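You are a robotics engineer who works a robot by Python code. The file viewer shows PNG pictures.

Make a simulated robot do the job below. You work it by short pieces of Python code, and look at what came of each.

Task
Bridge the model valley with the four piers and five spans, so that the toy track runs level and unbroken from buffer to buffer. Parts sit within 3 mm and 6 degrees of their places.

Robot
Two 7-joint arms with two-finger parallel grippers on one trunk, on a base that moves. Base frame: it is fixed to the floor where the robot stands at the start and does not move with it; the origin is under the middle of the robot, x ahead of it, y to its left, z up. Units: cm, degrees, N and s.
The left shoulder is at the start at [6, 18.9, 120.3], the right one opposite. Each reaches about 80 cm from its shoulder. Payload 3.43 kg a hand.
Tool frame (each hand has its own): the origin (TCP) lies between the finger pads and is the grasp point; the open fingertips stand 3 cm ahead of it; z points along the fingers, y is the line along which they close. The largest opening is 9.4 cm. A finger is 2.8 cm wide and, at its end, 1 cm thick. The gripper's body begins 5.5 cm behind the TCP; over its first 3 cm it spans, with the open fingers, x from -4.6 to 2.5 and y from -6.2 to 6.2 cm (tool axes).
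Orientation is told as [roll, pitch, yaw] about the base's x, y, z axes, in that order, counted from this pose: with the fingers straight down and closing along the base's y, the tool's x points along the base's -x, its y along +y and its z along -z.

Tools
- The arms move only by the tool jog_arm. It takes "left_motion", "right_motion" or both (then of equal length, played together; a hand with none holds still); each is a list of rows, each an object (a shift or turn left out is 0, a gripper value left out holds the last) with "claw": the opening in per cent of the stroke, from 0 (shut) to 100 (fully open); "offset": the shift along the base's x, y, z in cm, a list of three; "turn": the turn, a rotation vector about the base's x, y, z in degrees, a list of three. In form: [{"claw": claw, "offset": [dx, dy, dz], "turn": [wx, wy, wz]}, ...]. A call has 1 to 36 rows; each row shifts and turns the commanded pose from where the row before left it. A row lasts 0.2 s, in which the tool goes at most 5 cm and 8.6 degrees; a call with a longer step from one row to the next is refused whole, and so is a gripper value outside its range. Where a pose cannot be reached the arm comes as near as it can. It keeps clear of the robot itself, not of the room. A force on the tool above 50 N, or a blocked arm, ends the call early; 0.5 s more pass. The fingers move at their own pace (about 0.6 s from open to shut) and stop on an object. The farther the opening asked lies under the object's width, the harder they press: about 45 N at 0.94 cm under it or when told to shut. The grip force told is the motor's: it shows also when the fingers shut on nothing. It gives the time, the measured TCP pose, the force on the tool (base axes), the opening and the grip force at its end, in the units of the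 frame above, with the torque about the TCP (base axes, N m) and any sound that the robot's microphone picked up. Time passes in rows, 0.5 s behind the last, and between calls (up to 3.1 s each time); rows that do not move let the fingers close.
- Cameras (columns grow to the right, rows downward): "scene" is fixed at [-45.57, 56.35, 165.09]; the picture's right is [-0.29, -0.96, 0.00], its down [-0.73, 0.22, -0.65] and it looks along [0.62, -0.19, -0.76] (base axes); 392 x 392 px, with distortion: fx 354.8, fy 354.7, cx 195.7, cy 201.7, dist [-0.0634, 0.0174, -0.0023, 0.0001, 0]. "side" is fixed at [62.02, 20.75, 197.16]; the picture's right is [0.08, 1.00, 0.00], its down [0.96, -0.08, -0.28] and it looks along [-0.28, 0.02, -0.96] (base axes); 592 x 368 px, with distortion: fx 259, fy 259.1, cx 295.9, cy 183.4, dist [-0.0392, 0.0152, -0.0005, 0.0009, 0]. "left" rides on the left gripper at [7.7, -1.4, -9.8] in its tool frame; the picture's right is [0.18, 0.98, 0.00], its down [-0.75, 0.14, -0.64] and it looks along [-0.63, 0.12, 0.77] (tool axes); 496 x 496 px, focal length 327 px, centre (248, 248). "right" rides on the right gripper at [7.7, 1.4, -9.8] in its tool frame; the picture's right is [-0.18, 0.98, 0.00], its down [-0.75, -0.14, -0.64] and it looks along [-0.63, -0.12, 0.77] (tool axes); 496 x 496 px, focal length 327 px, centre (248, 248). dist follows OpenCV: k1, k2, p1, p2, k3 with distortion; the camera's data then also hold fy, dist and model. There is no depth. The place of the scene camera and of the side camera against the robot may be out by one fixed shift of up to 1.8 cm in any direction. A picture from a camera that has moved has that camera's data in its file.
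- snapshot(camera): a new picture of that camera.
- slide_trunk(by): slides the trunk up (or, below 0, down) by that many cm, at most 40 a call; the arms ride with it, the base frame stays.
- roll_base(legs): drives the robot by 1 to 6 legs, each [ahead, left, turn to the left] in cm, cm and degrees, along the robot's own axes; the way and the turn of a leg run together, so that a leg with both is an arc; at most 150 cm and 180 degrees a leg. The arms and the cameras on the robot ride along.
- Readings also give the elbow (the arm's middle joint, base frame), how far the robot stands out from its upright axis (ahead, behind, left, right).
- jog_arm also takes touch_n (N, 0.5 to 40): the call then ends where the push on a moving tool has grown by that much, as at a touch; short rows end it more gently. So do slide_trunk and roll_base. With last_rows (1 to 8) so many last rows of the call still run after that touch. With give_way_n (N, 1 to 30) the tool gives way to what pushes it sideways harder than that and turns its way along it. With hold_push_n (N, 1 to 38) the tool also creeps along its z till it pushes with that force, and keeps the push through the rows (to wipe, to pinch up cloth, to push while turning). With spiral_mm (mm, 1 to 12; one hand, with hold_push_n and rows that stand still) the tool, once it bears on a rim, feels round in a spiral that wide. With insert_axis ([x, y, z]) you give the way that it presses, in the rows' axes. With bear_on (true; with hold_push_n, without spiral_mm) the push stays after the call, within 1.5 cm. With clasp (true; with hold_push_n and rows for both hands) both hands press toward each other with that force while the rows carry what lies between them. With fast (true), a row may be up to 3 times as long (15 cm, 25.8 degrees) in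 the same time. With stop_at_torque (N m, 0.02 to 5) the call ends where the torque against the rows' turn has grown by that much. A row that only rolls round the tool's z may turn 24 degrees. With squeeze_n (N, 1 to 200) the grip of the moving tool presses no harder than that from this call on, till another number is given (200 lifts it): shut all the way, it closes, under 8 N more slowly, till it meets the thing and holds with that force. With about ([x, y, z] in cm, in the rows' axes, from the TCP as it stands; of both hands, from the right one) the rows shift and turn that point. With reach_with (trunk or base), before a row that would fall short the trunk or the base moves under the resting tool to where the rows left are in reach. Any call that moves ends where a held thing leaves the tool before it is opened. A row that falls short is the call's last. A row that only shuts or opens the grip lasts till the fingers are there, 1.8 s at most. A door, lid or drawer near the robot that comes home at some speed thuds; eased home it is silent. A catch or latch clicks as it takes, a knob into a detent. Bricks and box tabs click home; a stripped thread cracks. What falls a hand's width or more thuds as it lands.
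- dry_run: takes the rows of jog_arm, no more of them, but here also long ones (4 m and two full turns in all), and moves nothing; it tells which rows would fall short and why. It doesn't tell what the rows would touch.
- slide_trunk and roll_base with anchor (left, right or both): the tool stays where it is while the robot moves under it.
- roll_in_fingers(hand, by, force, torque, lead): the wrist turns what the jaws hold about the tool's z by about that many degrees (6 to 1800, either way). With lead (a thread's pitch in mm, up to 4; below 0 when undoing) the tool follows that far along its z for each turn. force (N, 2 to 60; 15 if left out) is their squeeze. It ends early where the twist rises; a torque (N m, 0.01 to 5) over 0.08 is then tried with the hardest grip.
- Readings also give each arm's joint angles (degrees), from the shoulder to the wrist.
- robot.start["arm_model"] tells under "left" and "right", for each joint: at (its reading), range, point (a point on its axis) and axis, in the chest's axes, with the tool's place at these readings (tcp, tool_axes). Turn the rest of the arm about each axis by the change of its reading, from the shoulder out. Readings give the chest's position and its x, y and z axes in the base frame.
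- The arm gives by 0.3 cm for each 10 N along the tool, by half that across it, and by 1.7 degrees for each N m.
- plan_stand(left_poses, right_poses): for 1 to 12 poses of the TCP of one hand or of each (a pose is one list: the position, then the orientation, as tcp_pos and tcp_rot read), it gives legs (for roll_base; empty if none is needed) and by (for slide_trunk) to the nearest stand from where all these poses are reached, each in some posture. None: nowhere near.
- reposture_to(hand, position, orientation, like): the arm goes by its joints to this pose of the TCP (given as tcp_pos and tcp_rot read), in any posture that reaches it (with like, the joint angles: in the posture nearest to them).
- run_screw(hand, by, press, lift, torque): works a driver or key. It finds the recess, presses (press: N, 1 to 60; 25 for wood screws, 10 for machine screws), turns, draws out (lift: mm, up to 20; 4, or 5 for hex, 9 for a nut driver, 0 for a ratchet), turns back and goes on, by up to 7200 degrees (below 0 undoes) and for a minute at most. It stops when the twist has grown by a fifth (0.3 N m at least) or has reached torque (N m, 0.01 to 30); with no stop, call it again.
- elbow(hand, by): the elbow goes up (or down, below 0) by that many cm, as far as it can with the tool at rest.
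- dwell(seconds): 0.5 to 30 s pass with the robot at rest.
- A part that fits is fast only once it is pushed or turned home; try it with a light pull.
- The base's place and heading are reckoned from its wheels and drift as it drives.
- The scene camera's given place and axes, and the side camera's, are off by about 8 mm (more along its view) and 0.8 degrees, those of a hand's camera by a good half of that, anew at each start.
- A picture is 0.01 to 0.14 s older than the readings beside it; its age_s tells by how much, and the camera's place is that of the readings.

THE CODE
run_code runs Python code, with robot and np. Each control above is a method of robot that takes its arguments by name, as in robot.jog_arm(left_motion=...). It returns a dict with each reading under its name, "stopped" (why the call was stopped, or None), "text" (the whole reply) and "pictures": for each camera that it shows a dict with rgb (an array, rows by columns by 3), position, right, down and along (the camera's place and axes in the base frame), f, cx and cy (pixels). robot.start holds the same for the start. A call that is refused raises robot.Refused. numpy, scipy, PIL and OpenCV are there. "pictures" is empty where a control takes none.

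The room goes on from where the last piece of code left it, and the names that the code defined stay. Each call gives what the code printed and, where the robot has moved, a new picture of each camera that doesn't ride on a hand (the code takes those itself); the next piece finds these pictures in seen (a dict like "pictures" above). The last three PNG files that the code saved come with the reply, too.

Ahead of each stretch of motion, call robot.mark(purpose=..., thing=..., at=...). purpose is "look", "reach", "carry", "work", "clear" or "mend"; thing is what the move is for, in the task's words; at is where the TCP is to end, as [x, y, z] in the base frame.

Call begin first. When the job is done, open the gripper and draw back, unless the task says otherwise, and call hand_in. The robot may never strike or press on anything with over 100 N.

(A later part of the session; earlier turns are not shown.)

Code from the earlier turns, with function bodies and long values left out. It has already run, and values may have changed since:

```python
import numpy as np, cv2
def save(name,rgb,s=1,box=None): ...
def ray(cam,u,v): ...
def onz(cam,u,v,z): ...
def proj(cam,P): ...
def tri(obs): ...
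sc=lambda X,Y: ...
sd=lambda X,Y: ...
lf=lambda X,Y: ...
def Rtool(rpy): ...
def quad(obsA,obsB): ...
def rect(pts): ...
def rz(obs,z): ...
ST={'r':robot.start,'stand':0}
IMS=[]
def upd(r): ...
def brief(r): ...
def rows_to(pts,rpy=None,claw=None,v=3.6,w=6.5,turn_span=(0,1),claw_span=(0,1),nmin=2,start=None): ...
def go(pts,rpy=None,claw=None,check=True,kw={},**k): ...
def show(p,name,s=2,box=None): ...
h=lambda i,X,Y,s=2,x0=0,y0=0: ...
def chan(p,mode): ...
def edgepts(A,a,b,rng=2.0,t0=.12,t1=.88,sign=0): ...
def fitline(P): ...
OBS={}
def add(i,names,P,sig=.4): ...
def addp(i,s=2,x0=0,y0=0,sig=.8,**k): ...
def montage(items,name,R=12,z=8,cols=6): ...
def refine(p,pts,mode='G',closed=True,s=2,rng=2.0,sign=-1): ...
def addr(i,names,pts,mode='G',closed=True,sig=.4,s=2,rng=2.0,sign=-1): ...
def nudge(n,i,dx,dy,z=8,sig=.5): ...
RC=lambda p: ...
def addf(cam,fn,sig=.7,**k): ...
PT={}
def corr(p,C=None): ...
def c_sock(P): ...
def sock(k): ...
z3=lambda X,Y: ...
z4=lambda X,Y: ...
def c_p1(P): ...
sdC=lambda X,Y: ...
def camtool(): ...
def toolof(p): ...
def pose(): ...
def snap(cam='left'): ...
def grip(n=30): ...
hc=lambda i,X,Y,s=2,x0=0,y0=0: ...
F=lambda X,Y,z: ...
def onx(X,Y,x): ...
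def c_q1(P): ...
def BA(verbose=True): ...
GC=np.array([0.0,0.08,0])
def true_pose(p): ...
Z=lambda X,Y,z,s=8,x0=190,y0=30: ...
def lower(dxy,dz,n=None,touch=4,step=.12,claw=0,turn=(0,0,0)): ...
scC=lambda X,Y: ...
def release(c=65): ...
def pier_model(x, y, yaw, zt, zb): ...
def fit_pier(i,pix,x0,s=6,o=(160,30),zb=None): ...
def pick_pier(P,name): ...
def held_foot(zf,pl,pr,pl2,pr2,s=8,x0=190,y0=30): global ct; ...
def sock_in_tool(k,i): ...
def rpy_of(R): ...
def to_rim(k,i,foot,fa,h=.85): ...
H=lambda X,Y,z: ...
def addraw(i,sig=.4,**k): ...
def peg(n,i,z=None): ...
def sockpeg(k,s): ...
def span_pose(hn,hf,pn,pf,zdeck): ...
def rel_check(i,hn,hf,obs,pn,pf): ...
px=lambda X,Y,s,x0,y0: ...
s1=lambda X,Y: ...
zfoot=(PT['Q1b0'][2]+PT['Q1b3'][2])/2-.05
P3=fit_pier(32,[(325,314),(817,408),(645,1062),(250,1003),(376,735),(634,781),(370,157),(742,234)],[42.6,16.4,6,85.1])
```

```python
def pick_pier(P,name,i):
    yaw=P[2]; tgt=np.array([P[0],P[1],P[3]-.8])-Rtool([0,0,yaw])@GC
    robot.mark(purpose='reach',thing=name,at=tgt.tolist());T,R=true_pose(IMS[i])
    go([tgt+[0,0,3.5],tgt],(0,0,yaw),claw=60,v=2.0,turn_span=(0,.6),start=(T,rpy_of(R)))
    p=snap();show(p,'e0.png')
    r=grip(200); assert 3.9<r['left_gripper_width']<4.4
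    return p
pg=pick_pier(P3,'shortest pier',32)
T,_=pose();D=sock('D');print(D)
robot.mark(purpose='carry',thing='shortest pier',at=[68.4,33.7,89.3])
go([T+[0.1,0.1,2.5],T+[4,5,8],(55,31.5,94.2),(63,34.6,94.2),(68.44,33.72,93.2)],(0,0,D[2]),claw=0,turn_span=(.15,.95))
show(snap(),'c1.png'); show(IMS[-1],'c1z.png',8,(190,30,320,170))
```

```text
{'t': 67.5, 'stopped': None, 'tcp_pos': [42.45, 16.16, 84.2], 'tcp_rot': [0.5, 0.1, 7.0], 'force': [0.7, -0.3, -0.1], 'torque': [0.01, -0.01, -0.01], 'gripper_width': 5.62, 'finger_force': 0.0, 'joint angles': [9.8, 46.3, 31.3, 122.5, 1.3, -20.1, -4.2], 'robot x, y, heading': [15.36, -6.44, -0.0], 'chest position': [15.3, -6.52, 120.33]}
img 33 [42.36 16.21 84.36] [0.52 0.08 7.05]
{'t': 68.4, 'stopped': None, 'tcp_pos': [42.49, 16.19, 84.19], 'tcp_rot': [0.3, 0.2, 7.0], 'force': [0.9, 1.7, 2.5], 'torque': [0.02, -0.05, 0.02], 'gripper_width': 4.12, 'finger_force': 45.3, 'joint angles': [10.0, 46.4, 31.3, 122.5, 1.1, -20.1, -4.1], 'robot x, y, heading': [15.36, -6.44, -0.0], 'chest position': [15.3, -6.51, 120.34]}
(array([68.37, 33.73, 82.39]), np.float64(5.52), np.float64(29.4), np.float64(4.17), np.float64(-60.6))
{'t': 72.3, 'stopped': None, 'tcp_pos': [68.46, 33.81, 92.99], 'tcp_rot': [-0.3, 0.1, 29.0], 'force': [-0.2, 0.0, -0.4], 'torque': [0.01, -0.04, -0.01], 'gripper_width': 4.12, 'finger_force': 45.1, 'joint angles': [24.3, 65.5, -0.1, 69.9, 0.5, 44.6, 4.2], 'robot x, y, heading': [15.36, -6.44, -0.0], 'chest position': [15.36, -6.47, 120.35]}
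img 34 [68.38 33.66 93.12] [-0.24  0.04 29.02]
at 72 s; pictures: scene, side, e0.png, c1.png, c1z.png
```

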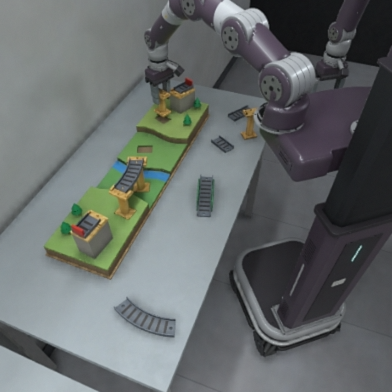

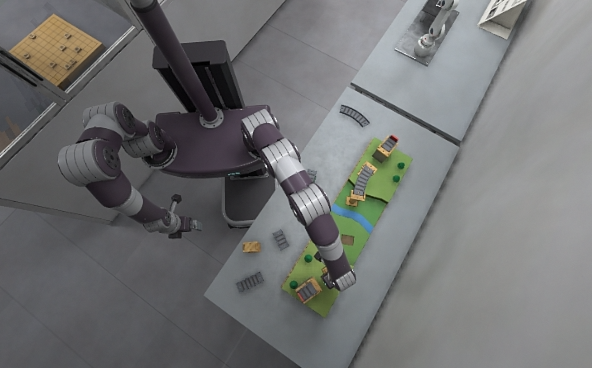

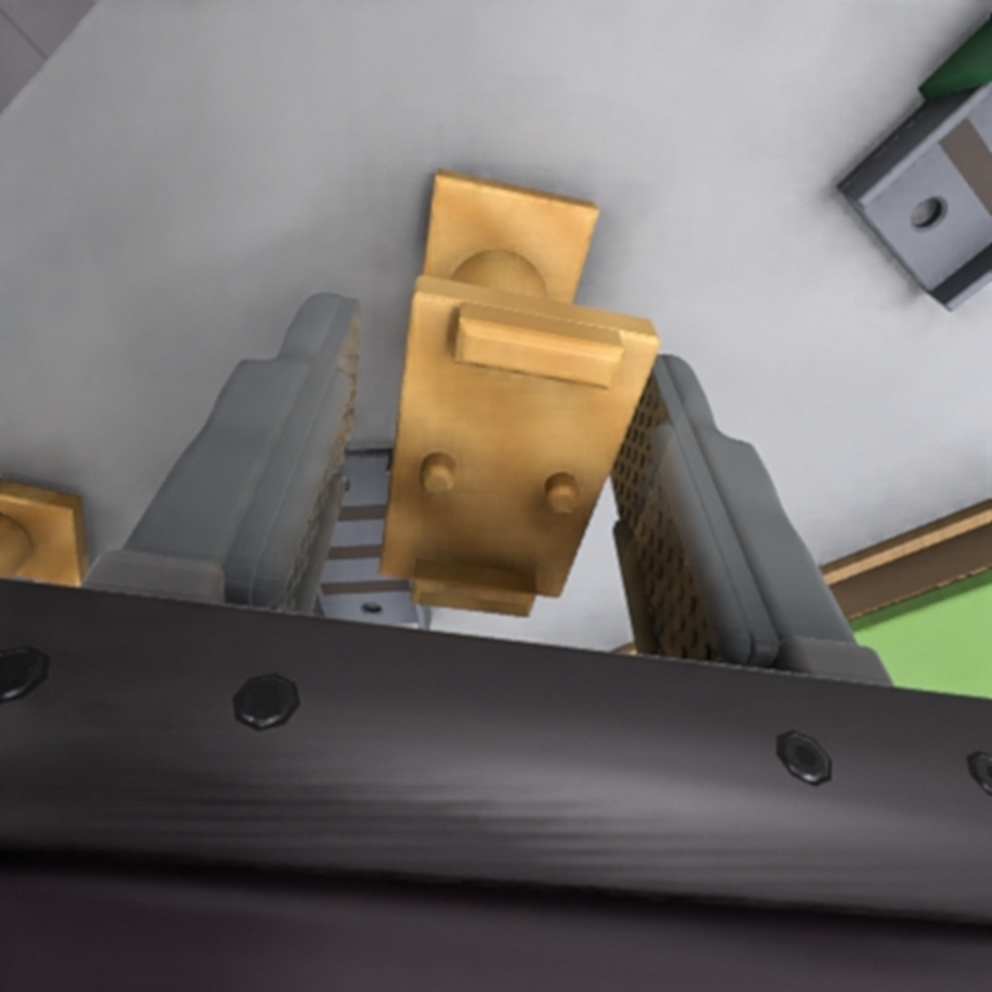

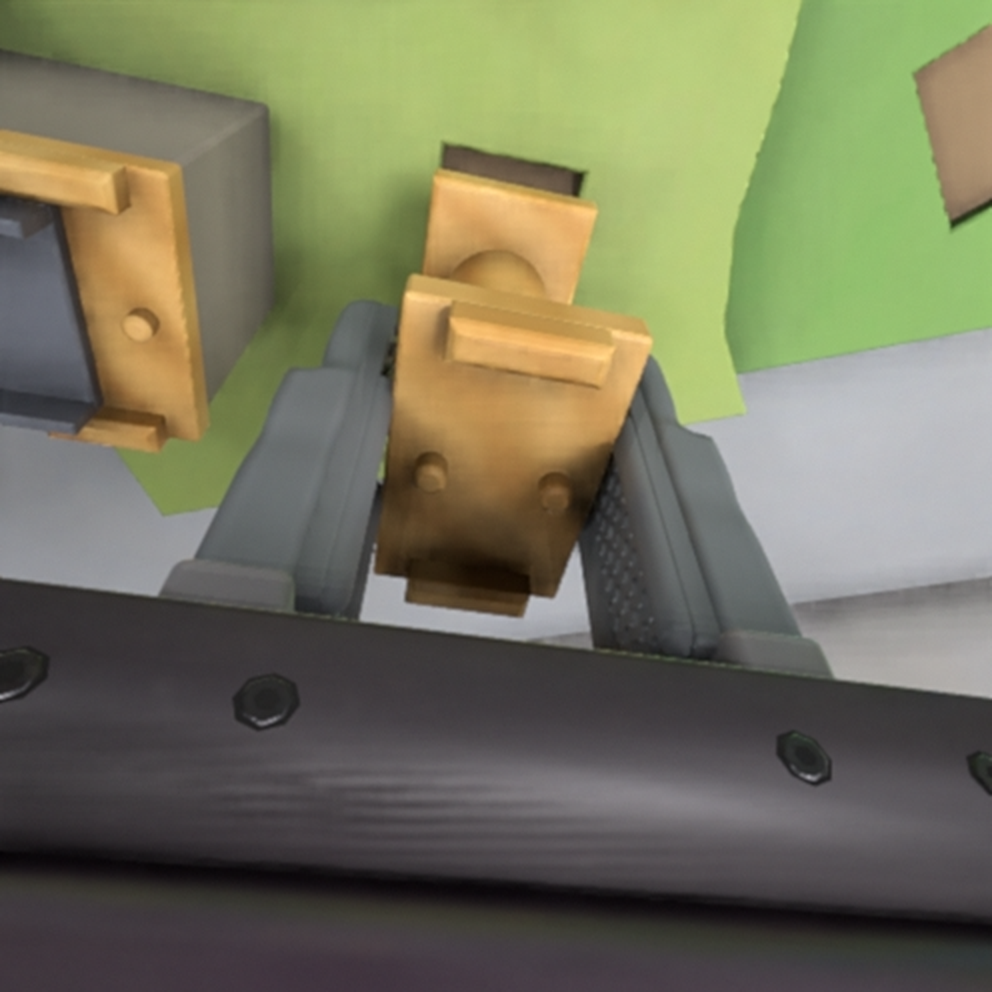

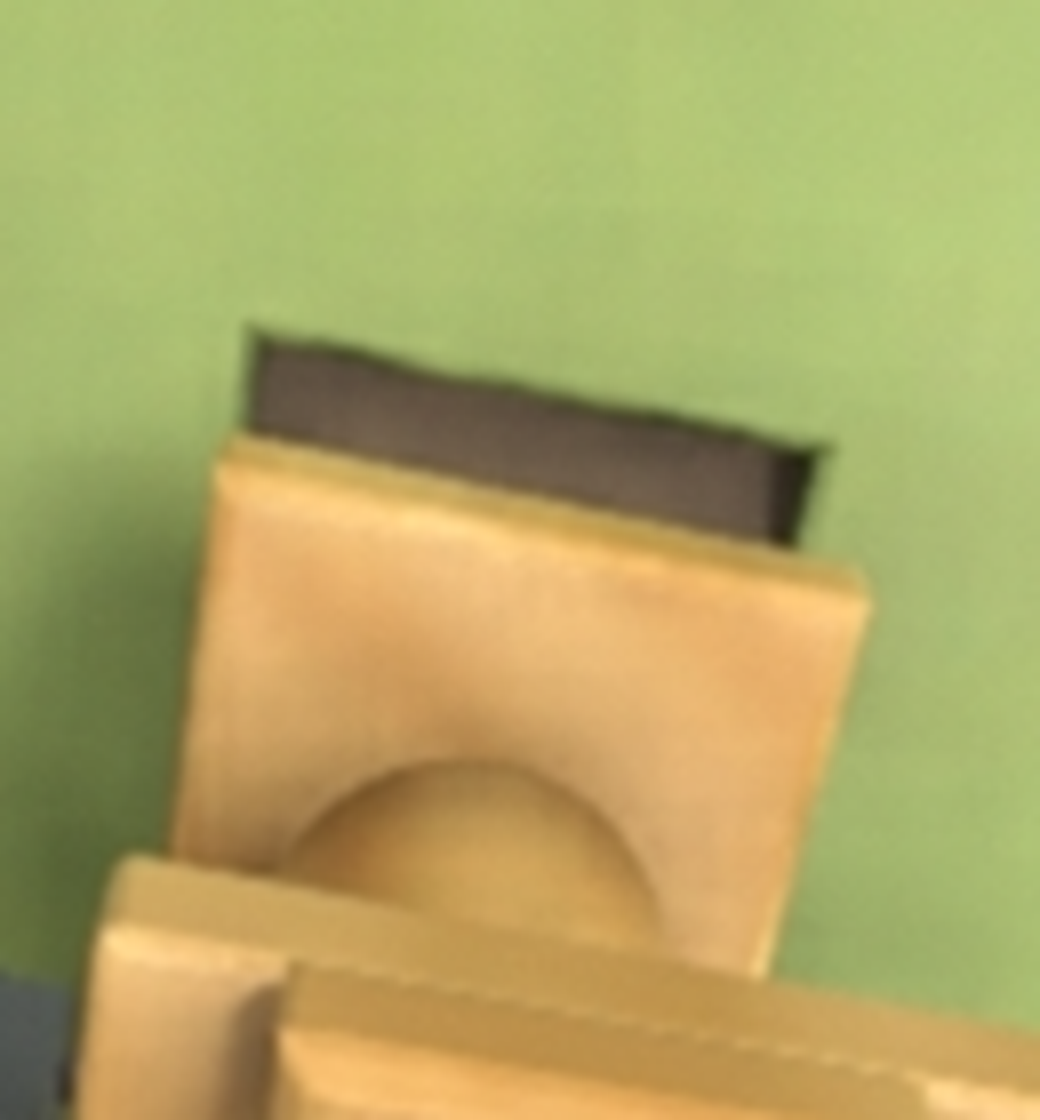

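```python
addp(34,8,190,30,.35,D3=(246,326),D0=(836,446))
addp(34,C3=(913,72),C2=(951,232),cdF=(746,413),terDF=(163,517),sig=.6)
addp(34,Ab2peg=(138,327),sig=.4)
addp(33,S3b=(929,212),S4b=(372,608),sig=.5)
SD=BA()
foot,fa=held_foot(6.88,(214,466),(874,604),(170,858),(768,975))
ct=camtool();print('cap',[F(X,Y,-.75) for X,Y in[(403,291),(651,339),(555,599),(375,573)]])
c,a,T,R=sock_in_tool('D',34);print(sock('D'),peg('Ab2peg',34))
```

```text
cost 352.3 dof 484
X [ 0.04  0.59  0.49  0.1   0.24 -0.22 -0.15] +- [0.03 0.03 0.03 0.07 0.07 0.06 0.12] X tool [-0.74  0.18 -0.  ] stand {1: array([ 0.02, -0.08, -0.19]), 0: array([0., 0., 0.])}
scene rms 0.55  [('P1b3', [-1.6, -0.9])]
7 rms 0.39 [-0.02  0.02 -0.   -0.06  0.03 -0.06] [('Q1c0', [0.8, 0.7])]
16 rms 0.63 [ 0.03  0.04  0.04  0.11 -0.11  0.02] [('abN', [0.2, 1.9])]
18 rms 0.51 [-0.07 -0.   -0.   -0.03  0.17 -0.02] [('B1', [0.6, -1.7])]
19 rms 0.4 [ 0.03  0.03 -0.03 -0.03  0.02 -0.1 ] [('A3', [0.8, 0.5])]
26 rms 0.94 [ 0.07 -0.05 -0.05 -0.07 -0.04  0.15] [('A3', [-1.5, 1.5]), ('B2', [0.9, -1.0])]
30 rms 0.38 [-0.01 -0.04 -0.03  0.03 -0.03 -0.04] []
31 rms 0.41 [-0.02  0.02  0.05 -0.   -0.05  0.03] []
32 rms 0.23 [ 0.04  0.03 -0.01 -0.04 -0.03 -0.06] []
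34 rms 0.32 [-0.02 -0.02 -0.07 -0.07  0.04  0.04] []
33 rms 0.11 [ 0.   -0.02 -0.04 -0.04  0.04 -0.02] []
foot [ 2.68 -1.91  6.88] [2.67 2.14 6.88] [ 0.3  -1.89  6.88] [0.26 2.12 6.88] width 4.04 centre [-0.03  0.11  6.88] angle in tool 0.05
cap [array([ 3.05, -1.82, -0.75]), array([ 3.01,  1.91, -0.75]), array([-2.94,  1.93, -0.75]), array([-2.86, -1.79, -0.75])]
socket in tool [-0.05  0.18 10.54] angle -0.38 tool [68.36 33.64 93.05] [-0.29  0.11 29.06]
(array([68.33, 33.76, 82.51]), np.float64(5.52), np.float64(29.4), np.float64(4.19), np.float64(-60.5)) [71.95 27.38 90.57]
at 72 s; pictures: none, as the robot has not moved
```

```python
to_rim('D',34,foot,fa)
```

```text
socket in tool [-0.05  0.18 10.54] angle -0.38 tool [68.36 33.64 93.05] [-0.29  0.11 29.06]
target [68.36 33.65 90.24] 29.497588033242014
{'t': 73.3, 'stopped': None, 'tcp_pos': [68.41, 33.84, 90.14], 'tcp_rot': [0.1, -0.2, 29.4], 'force': [-0.2, -0.2, -0.5], 'torque': [0.01, 0.0, -0.03], 'gripper_width': 4.12, 'finger_force': 44.6, 'joint angles': [24.2, 68.8, 0.7, 67.8, 0.0, 42.3, 5.1], 'robot x, y, heading': [15.36, -6.44, -0.0], 'chest position': [15.37, -6.45, 120.36]}
img 35 [68.4  33.82 90.4 ] [ 0.03 -0.15 29.4 ]
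at 73 s; pictures: scene, side, c1.png, c1z.png
```

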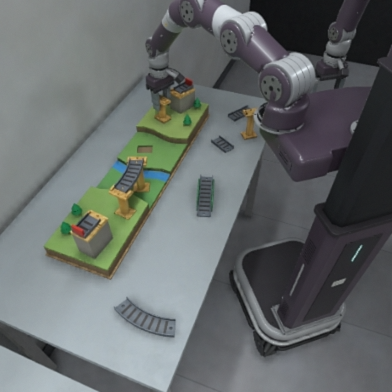

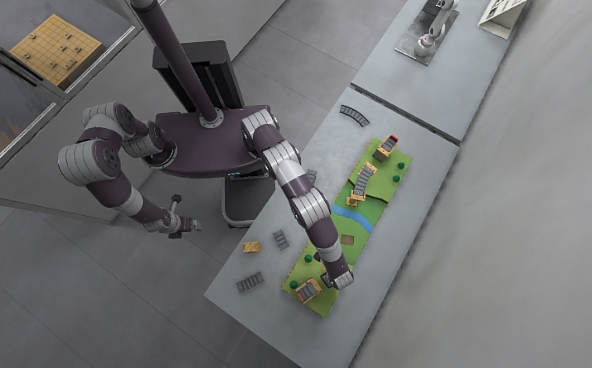

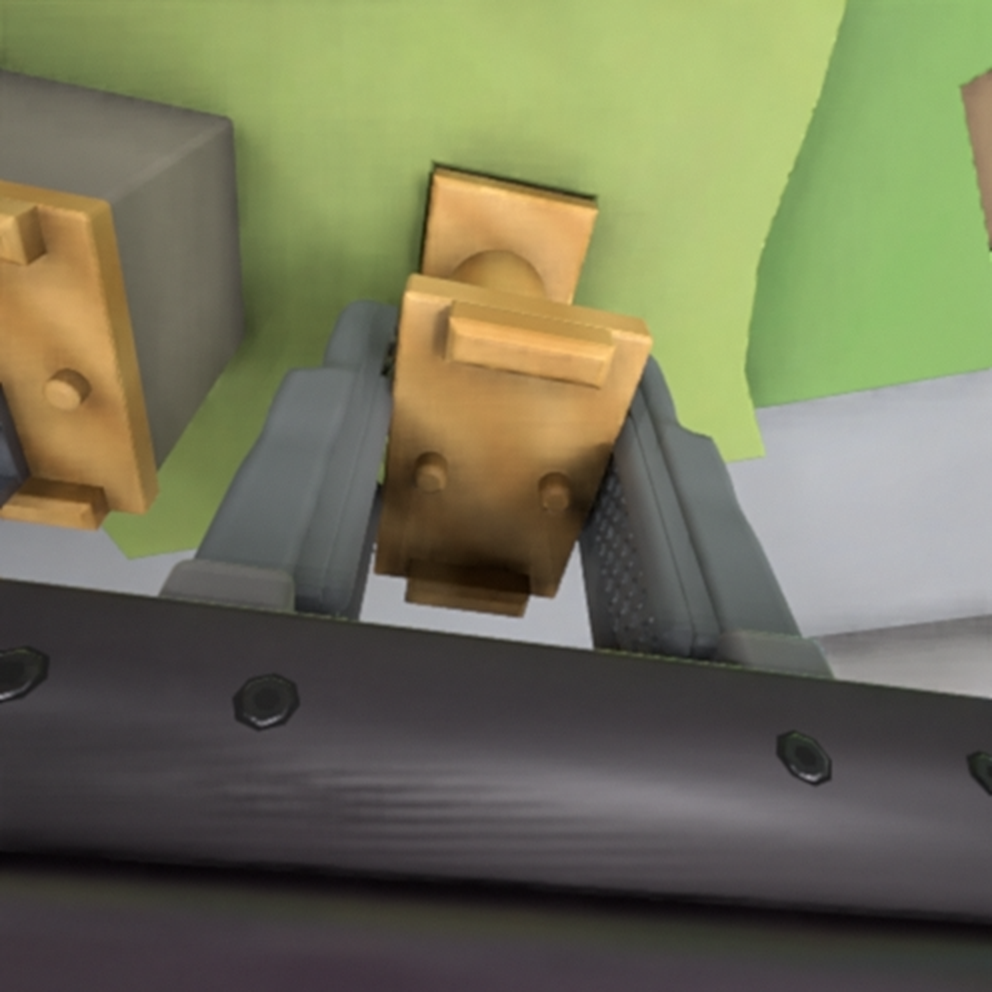

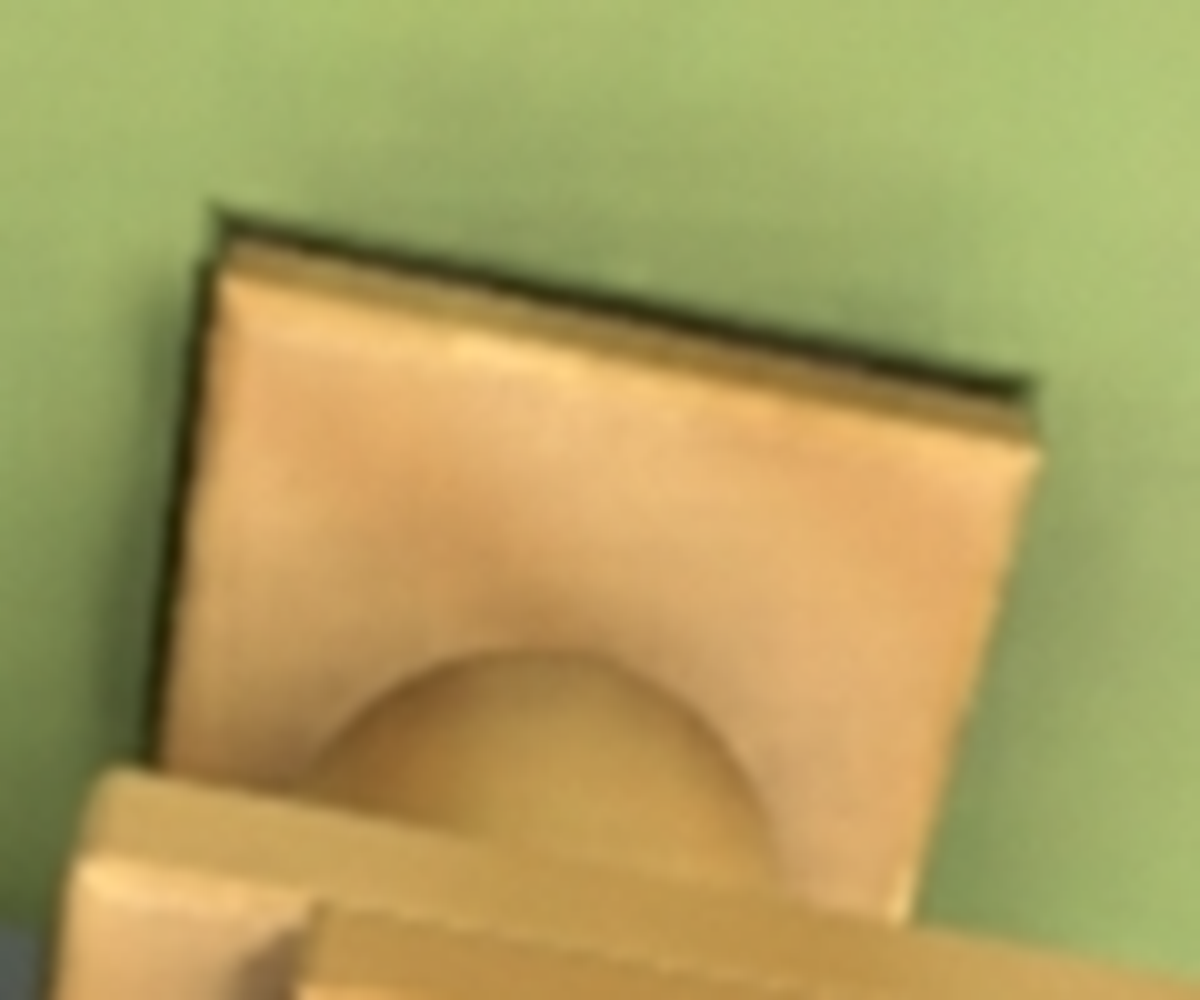

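```python
addp(35,10,195,60,.3,D3=(208,202),D0=(1044,377))
addp(35,C3=(960,87),cdF=(765,455),terDF=(130,559),sig=.6)
addp(35,Ab2peg=(63,393),sig=.5)
SD=BA(False)
f2,fa2=held_foot(6.88,(216,275),(1045,450),(160,770),(908,920),10,195,60)
c,a,T,R=sock_in_tool('D',35)
d=(sock('D')[0]-(T+R@foot));print(d,a-fa2,PT['Ab2peg'])
assert np.linalg.norm(d[:2])<.2
lower(d[:2],1.5,step=.14)
show(snap(),'c1.png'); show(IMS[-1],'c1z.png',10,(195,60,315,160))
```

```text
foot [ 2.71 -1.92  6.88] [2.69 2.14 6.88] [ 0.31 -1.9   6.88] [0.25 2.11 6.88] width 4.06 centre [0.   0.1  6.88] angle in tool 0.19
socket in tool [0.05 0.08 7.8 ] angle 0.04 tool [68.38 33.75 90.37] [-0.04 -0.1  29.47]
[-0.05 -0.06 -0.92] -0.1497556911498136 [71.73 27.45 90.86]
{'t': 74.9, 'stopped': "stopped in row 6 (left hand): the force on the tool changed by as much as was asked; the commanded pose now lies on the row's line, as far along as the tool got", 'tcp_pos': [68.41, 33.83, 89.86], 'tcp_rot': [0.0, -0.3, 29.4], 'force': [0.5, 0.9, -0.4], 'torque': [0.04, -0.08, 0.01], 'gripper_width': 4.12, 'finger_force': 44.7, 'joint angles': [24.1, 69.3, 0.9, 67.5, 0.0, 41.9, 5.2], 'robot x, y, heading': [15.36, -6.44, -0.0], 'chest position': [15.37, -6.46, 120.35]}
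  >> stopped in row 6 (left hand): the force on the tool changed by as much as was asked; the commanded pose now lies on the row's line, as far along as the tool got
img 36 [68.47 33.7  89.9 ] [-0.03 -0.33 29.46]
at 75 s; pictures: scene, side, c1.png, c1z.png
```

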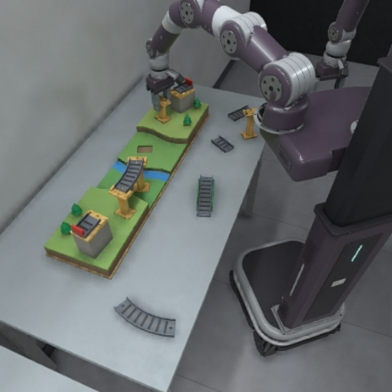

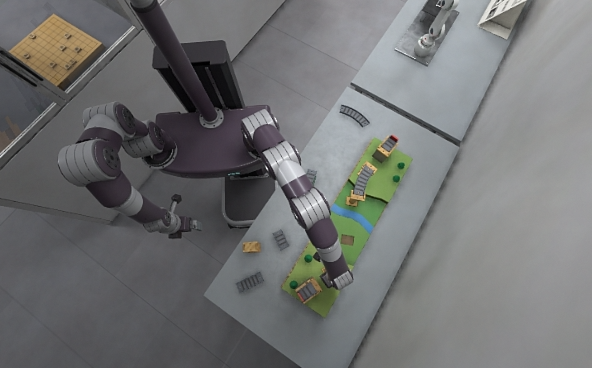

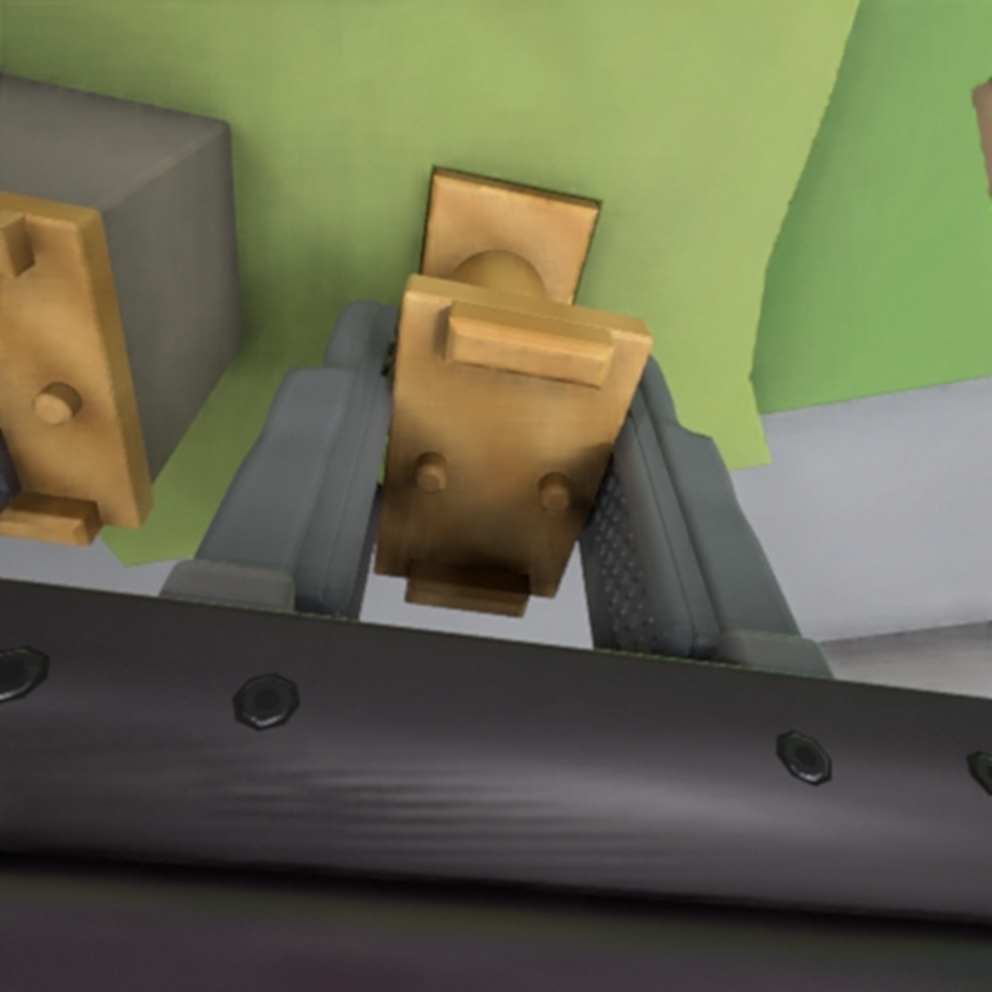

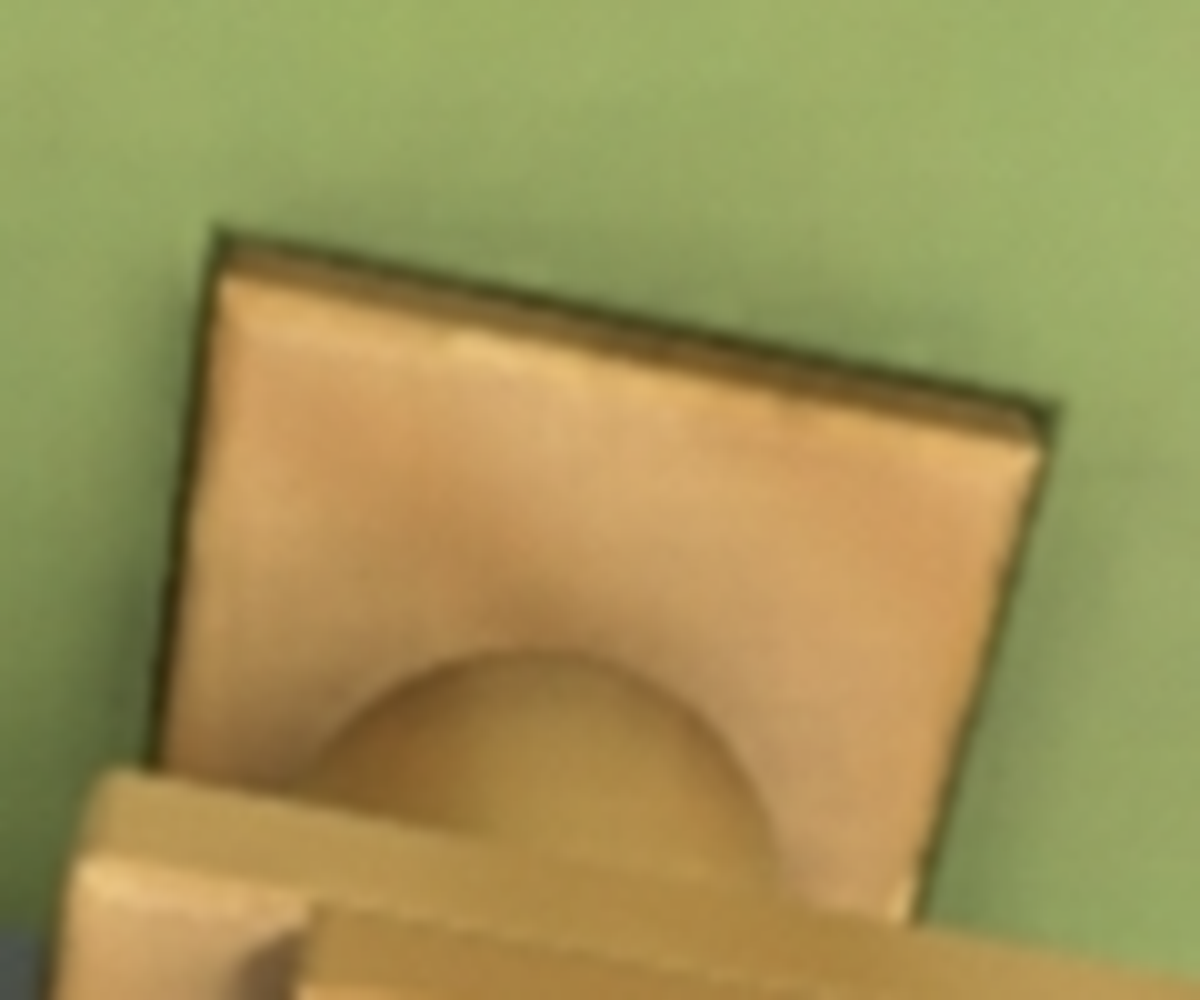

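```python
addp(36,10,195,60,.3,D3=(211,222),D0=(1065,399))
addp(36,C3=(972,91),cdF=(772,463),terDF=(125,567),sig=.6)
addp(36,Ab2peg=(53,407),sig=.5)
SD=BA(False)
f2,fa2=held_foot(6.88,(216,275),(1045,450),(160,770),(908,920),10,195,60)
c,a,T,R=sock_in_tool('D',36)
d=(sock('D')[0]-(T+R@f2));print(d,a-fa2,PT['Ab2peg'],sock('D'))
```

```text
foot [ 2.71 -1.92  6.88] [2.69 2.14 6.88] [ 0.31 -1.9   6.88] [0.25 2.11 6.88] width 4.06 centre [0.   0.1  6.88] angle in tool 0.18
socket in tool [0.08 0.15 7.33] angle 0.07 tool [68.44 33.69 89.91] [-0.01 -0.26 29.54]
[-0.09 -0.   -0.45] -0.1123441128361068 [71.85 27.43 90.73] (array([68.32, 33.8 , 82.58]), np.float64(5.53), np.float64(29.5), np.float64(4.21), np.float64(-60.5))
at 75 s; pictures: none, as the robot has not moved
```

```python
robot.mark(purpose='mend',thing='shortest pier',at=[68.33,33.69,89.45])
rows=[{'offset':[-.06,0,0.02],'claw':0},{'offset':[-.06,-.005,0],'claw':0}]+[{'offset':[0,0,-.1],'claw':0}]*9
r=upd(robot.jog_arm(left_motion=rows,touch_n=4));brief(r)
show(snap(),'c1.png'); show(IMS[-1],'c1z.png',10,(195,60,315,160))
```

```text
{'t': 77.5, 'stopped': "stopped in row 11 (left hand): the force on the tool changed by as much as was asked; the commanded pose now lies on the row's line, as far along as the tool got", 'tcp_pos': [68.45, 33.66, 89.41], 'tcp_rot': [0.0, -0.7, 29.5], 'force': [2.3, 2.0, -1.4], 'torque': [0.14, -0.16, 0.03], 'gripper_width': 4.12, 'finger_force': 44.2, 'joint angles': [24.1, 69.4, 1.3, 67.7, -0.2, 41.0, 5.4], 'robot x, y, heading': [15.36, -6.44, -0.0], 'chest position': [15.38, -6.44, 120.35]}
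  >> stopped in row 11 (left hand): the force on the tool changed by as much as was asked; the commanded pose now lies on the row's line, as far along as the tool got
img 37 [68.42 33.65 89.46] [ 0.07 -0.53 29.55]
at 78 s; pictures: scene, side, c1.png, c1z.png
```

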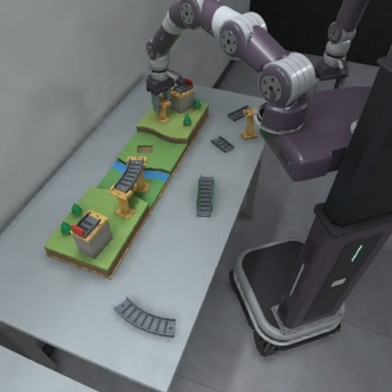

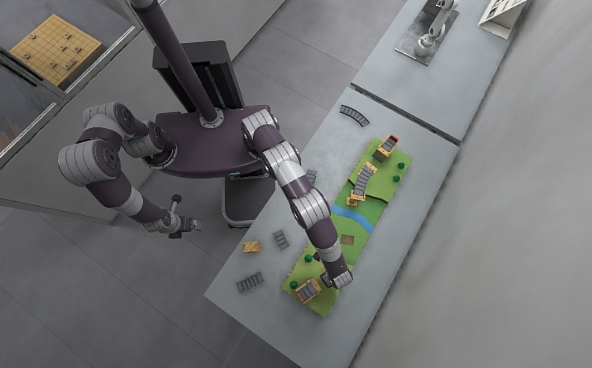

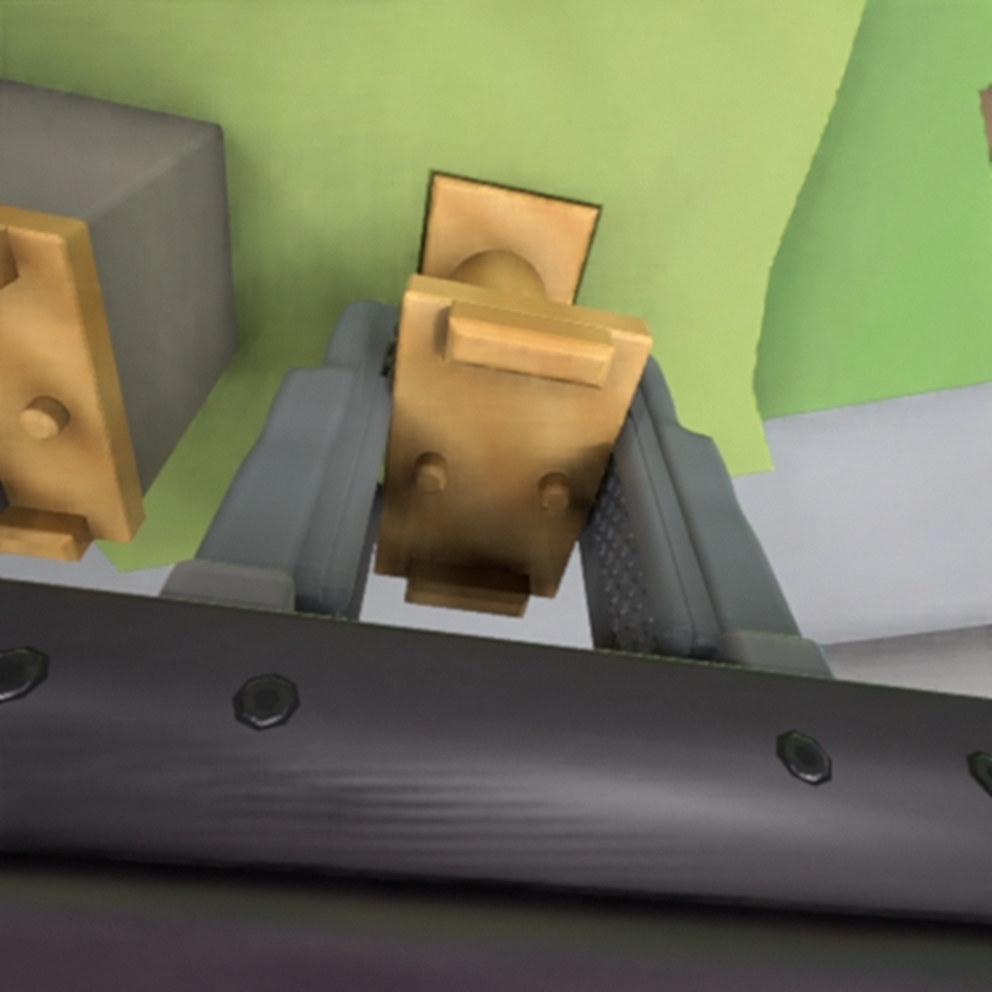

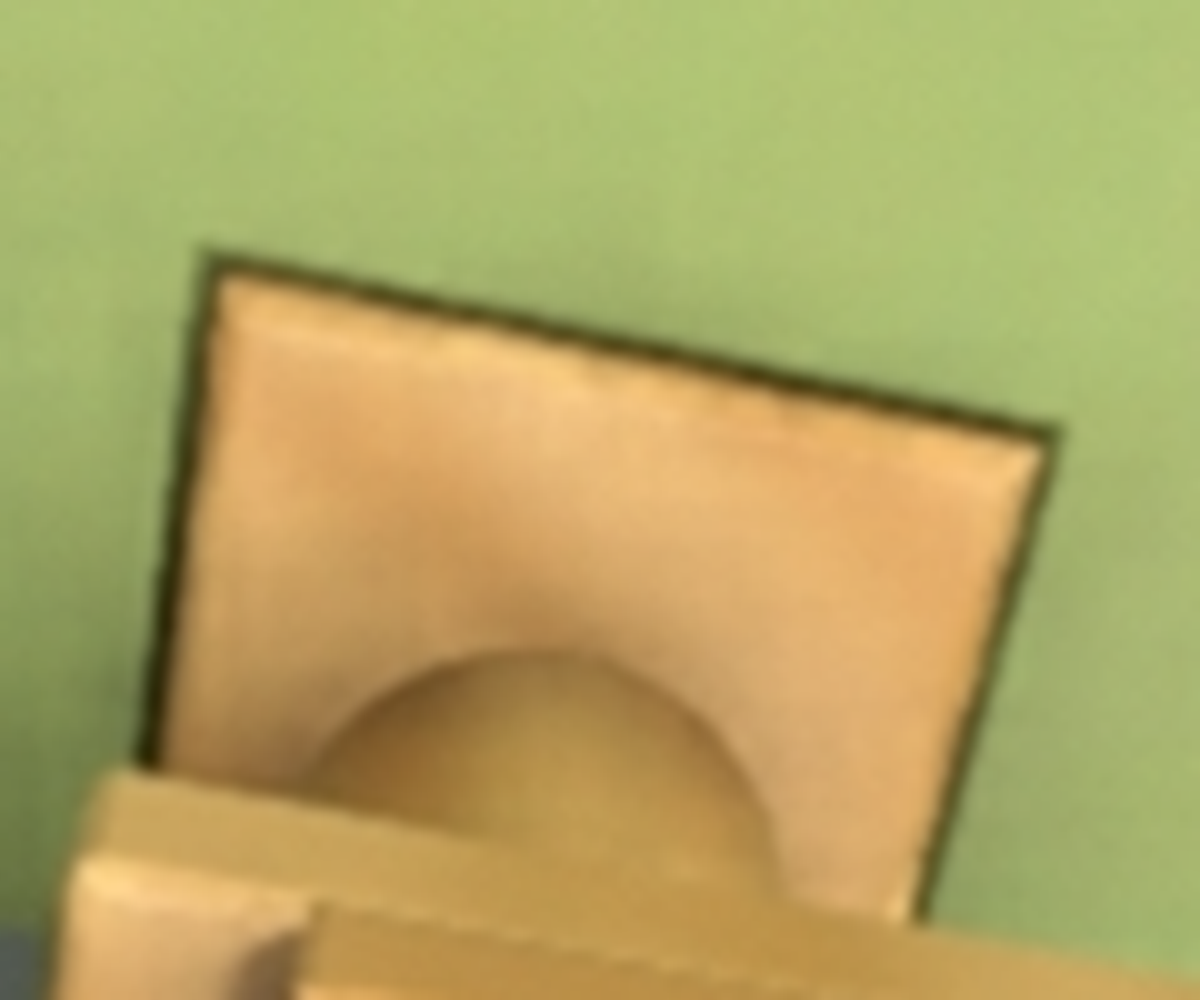

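```python
T,rpy=pose()
robot.mark(purpose='clear',thing='shortest pier',at=(T+[0,0,5]).tolist())
release(63); show(snap(),'r1.png')
robot.mark(purpose='reach',thing='last pier',at=[55.45,2.55,87])
T,rpy=pose()
go([T+[0,0,4.5],T+[-2.5,-3.5,6.5],(58,10,96),(55.45,2.55,93.6)],(0,0,87.5),turn_span=(.25,.95),claw=68,claw_span=(.4,.8))
show(snap(),'d1.png'); show(IMS[-1],'d1z.png',6,(160,30,330,230))
```

```text
{'t': 78.1, 'stopped': None, 'tcp_pos': [68.22, 33.76, 89.31], 'tcp_rot': [-0.3, -0.2, 29.4], 'force': [-0.5, -0.3, 0.9], 'torque': [0.0, 0.01, 0.0], 'gripper_width': 5.93, 'finger_force': 0.0, 'joint angles': [24.3, 69.5, 1.2, 67.6, 0.4, 41.4, 4.8], 'robot x, y, heading': [15.35, -6.44, -0.0], 'chest position': [15.34, -6.48, 120.35]}
img 38 [68.12 33.62 89.5 ] [-0.32 -0.31 29.59]
{'t': 82.4, 'stopped': None, 'tcp_pos': [55.77, 2.61, 93.54], 'tcp_rot': [0.2, 0.2, 87.3], 'force': [0.4, 0.0, -0.2], 'torque': [-0.01, 0.0, 0.02], 'gripper_width': 6.31, 'finger_force': 0.1, 'joint angles': [-15.7, 38.1, 17.4, 108.0, 0.7, 16.5, 102.1], 'robot x, y, heading': [15.36, -6.44, -0.0], 'chest position': [15.31, -6.63, 120.4]}
img 39 [55.55  2.55 93.42] [ 0.21  0.24 87.26]
at 82 s; pictures: scene, side, r1.png, d1.png, d1z.png
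```

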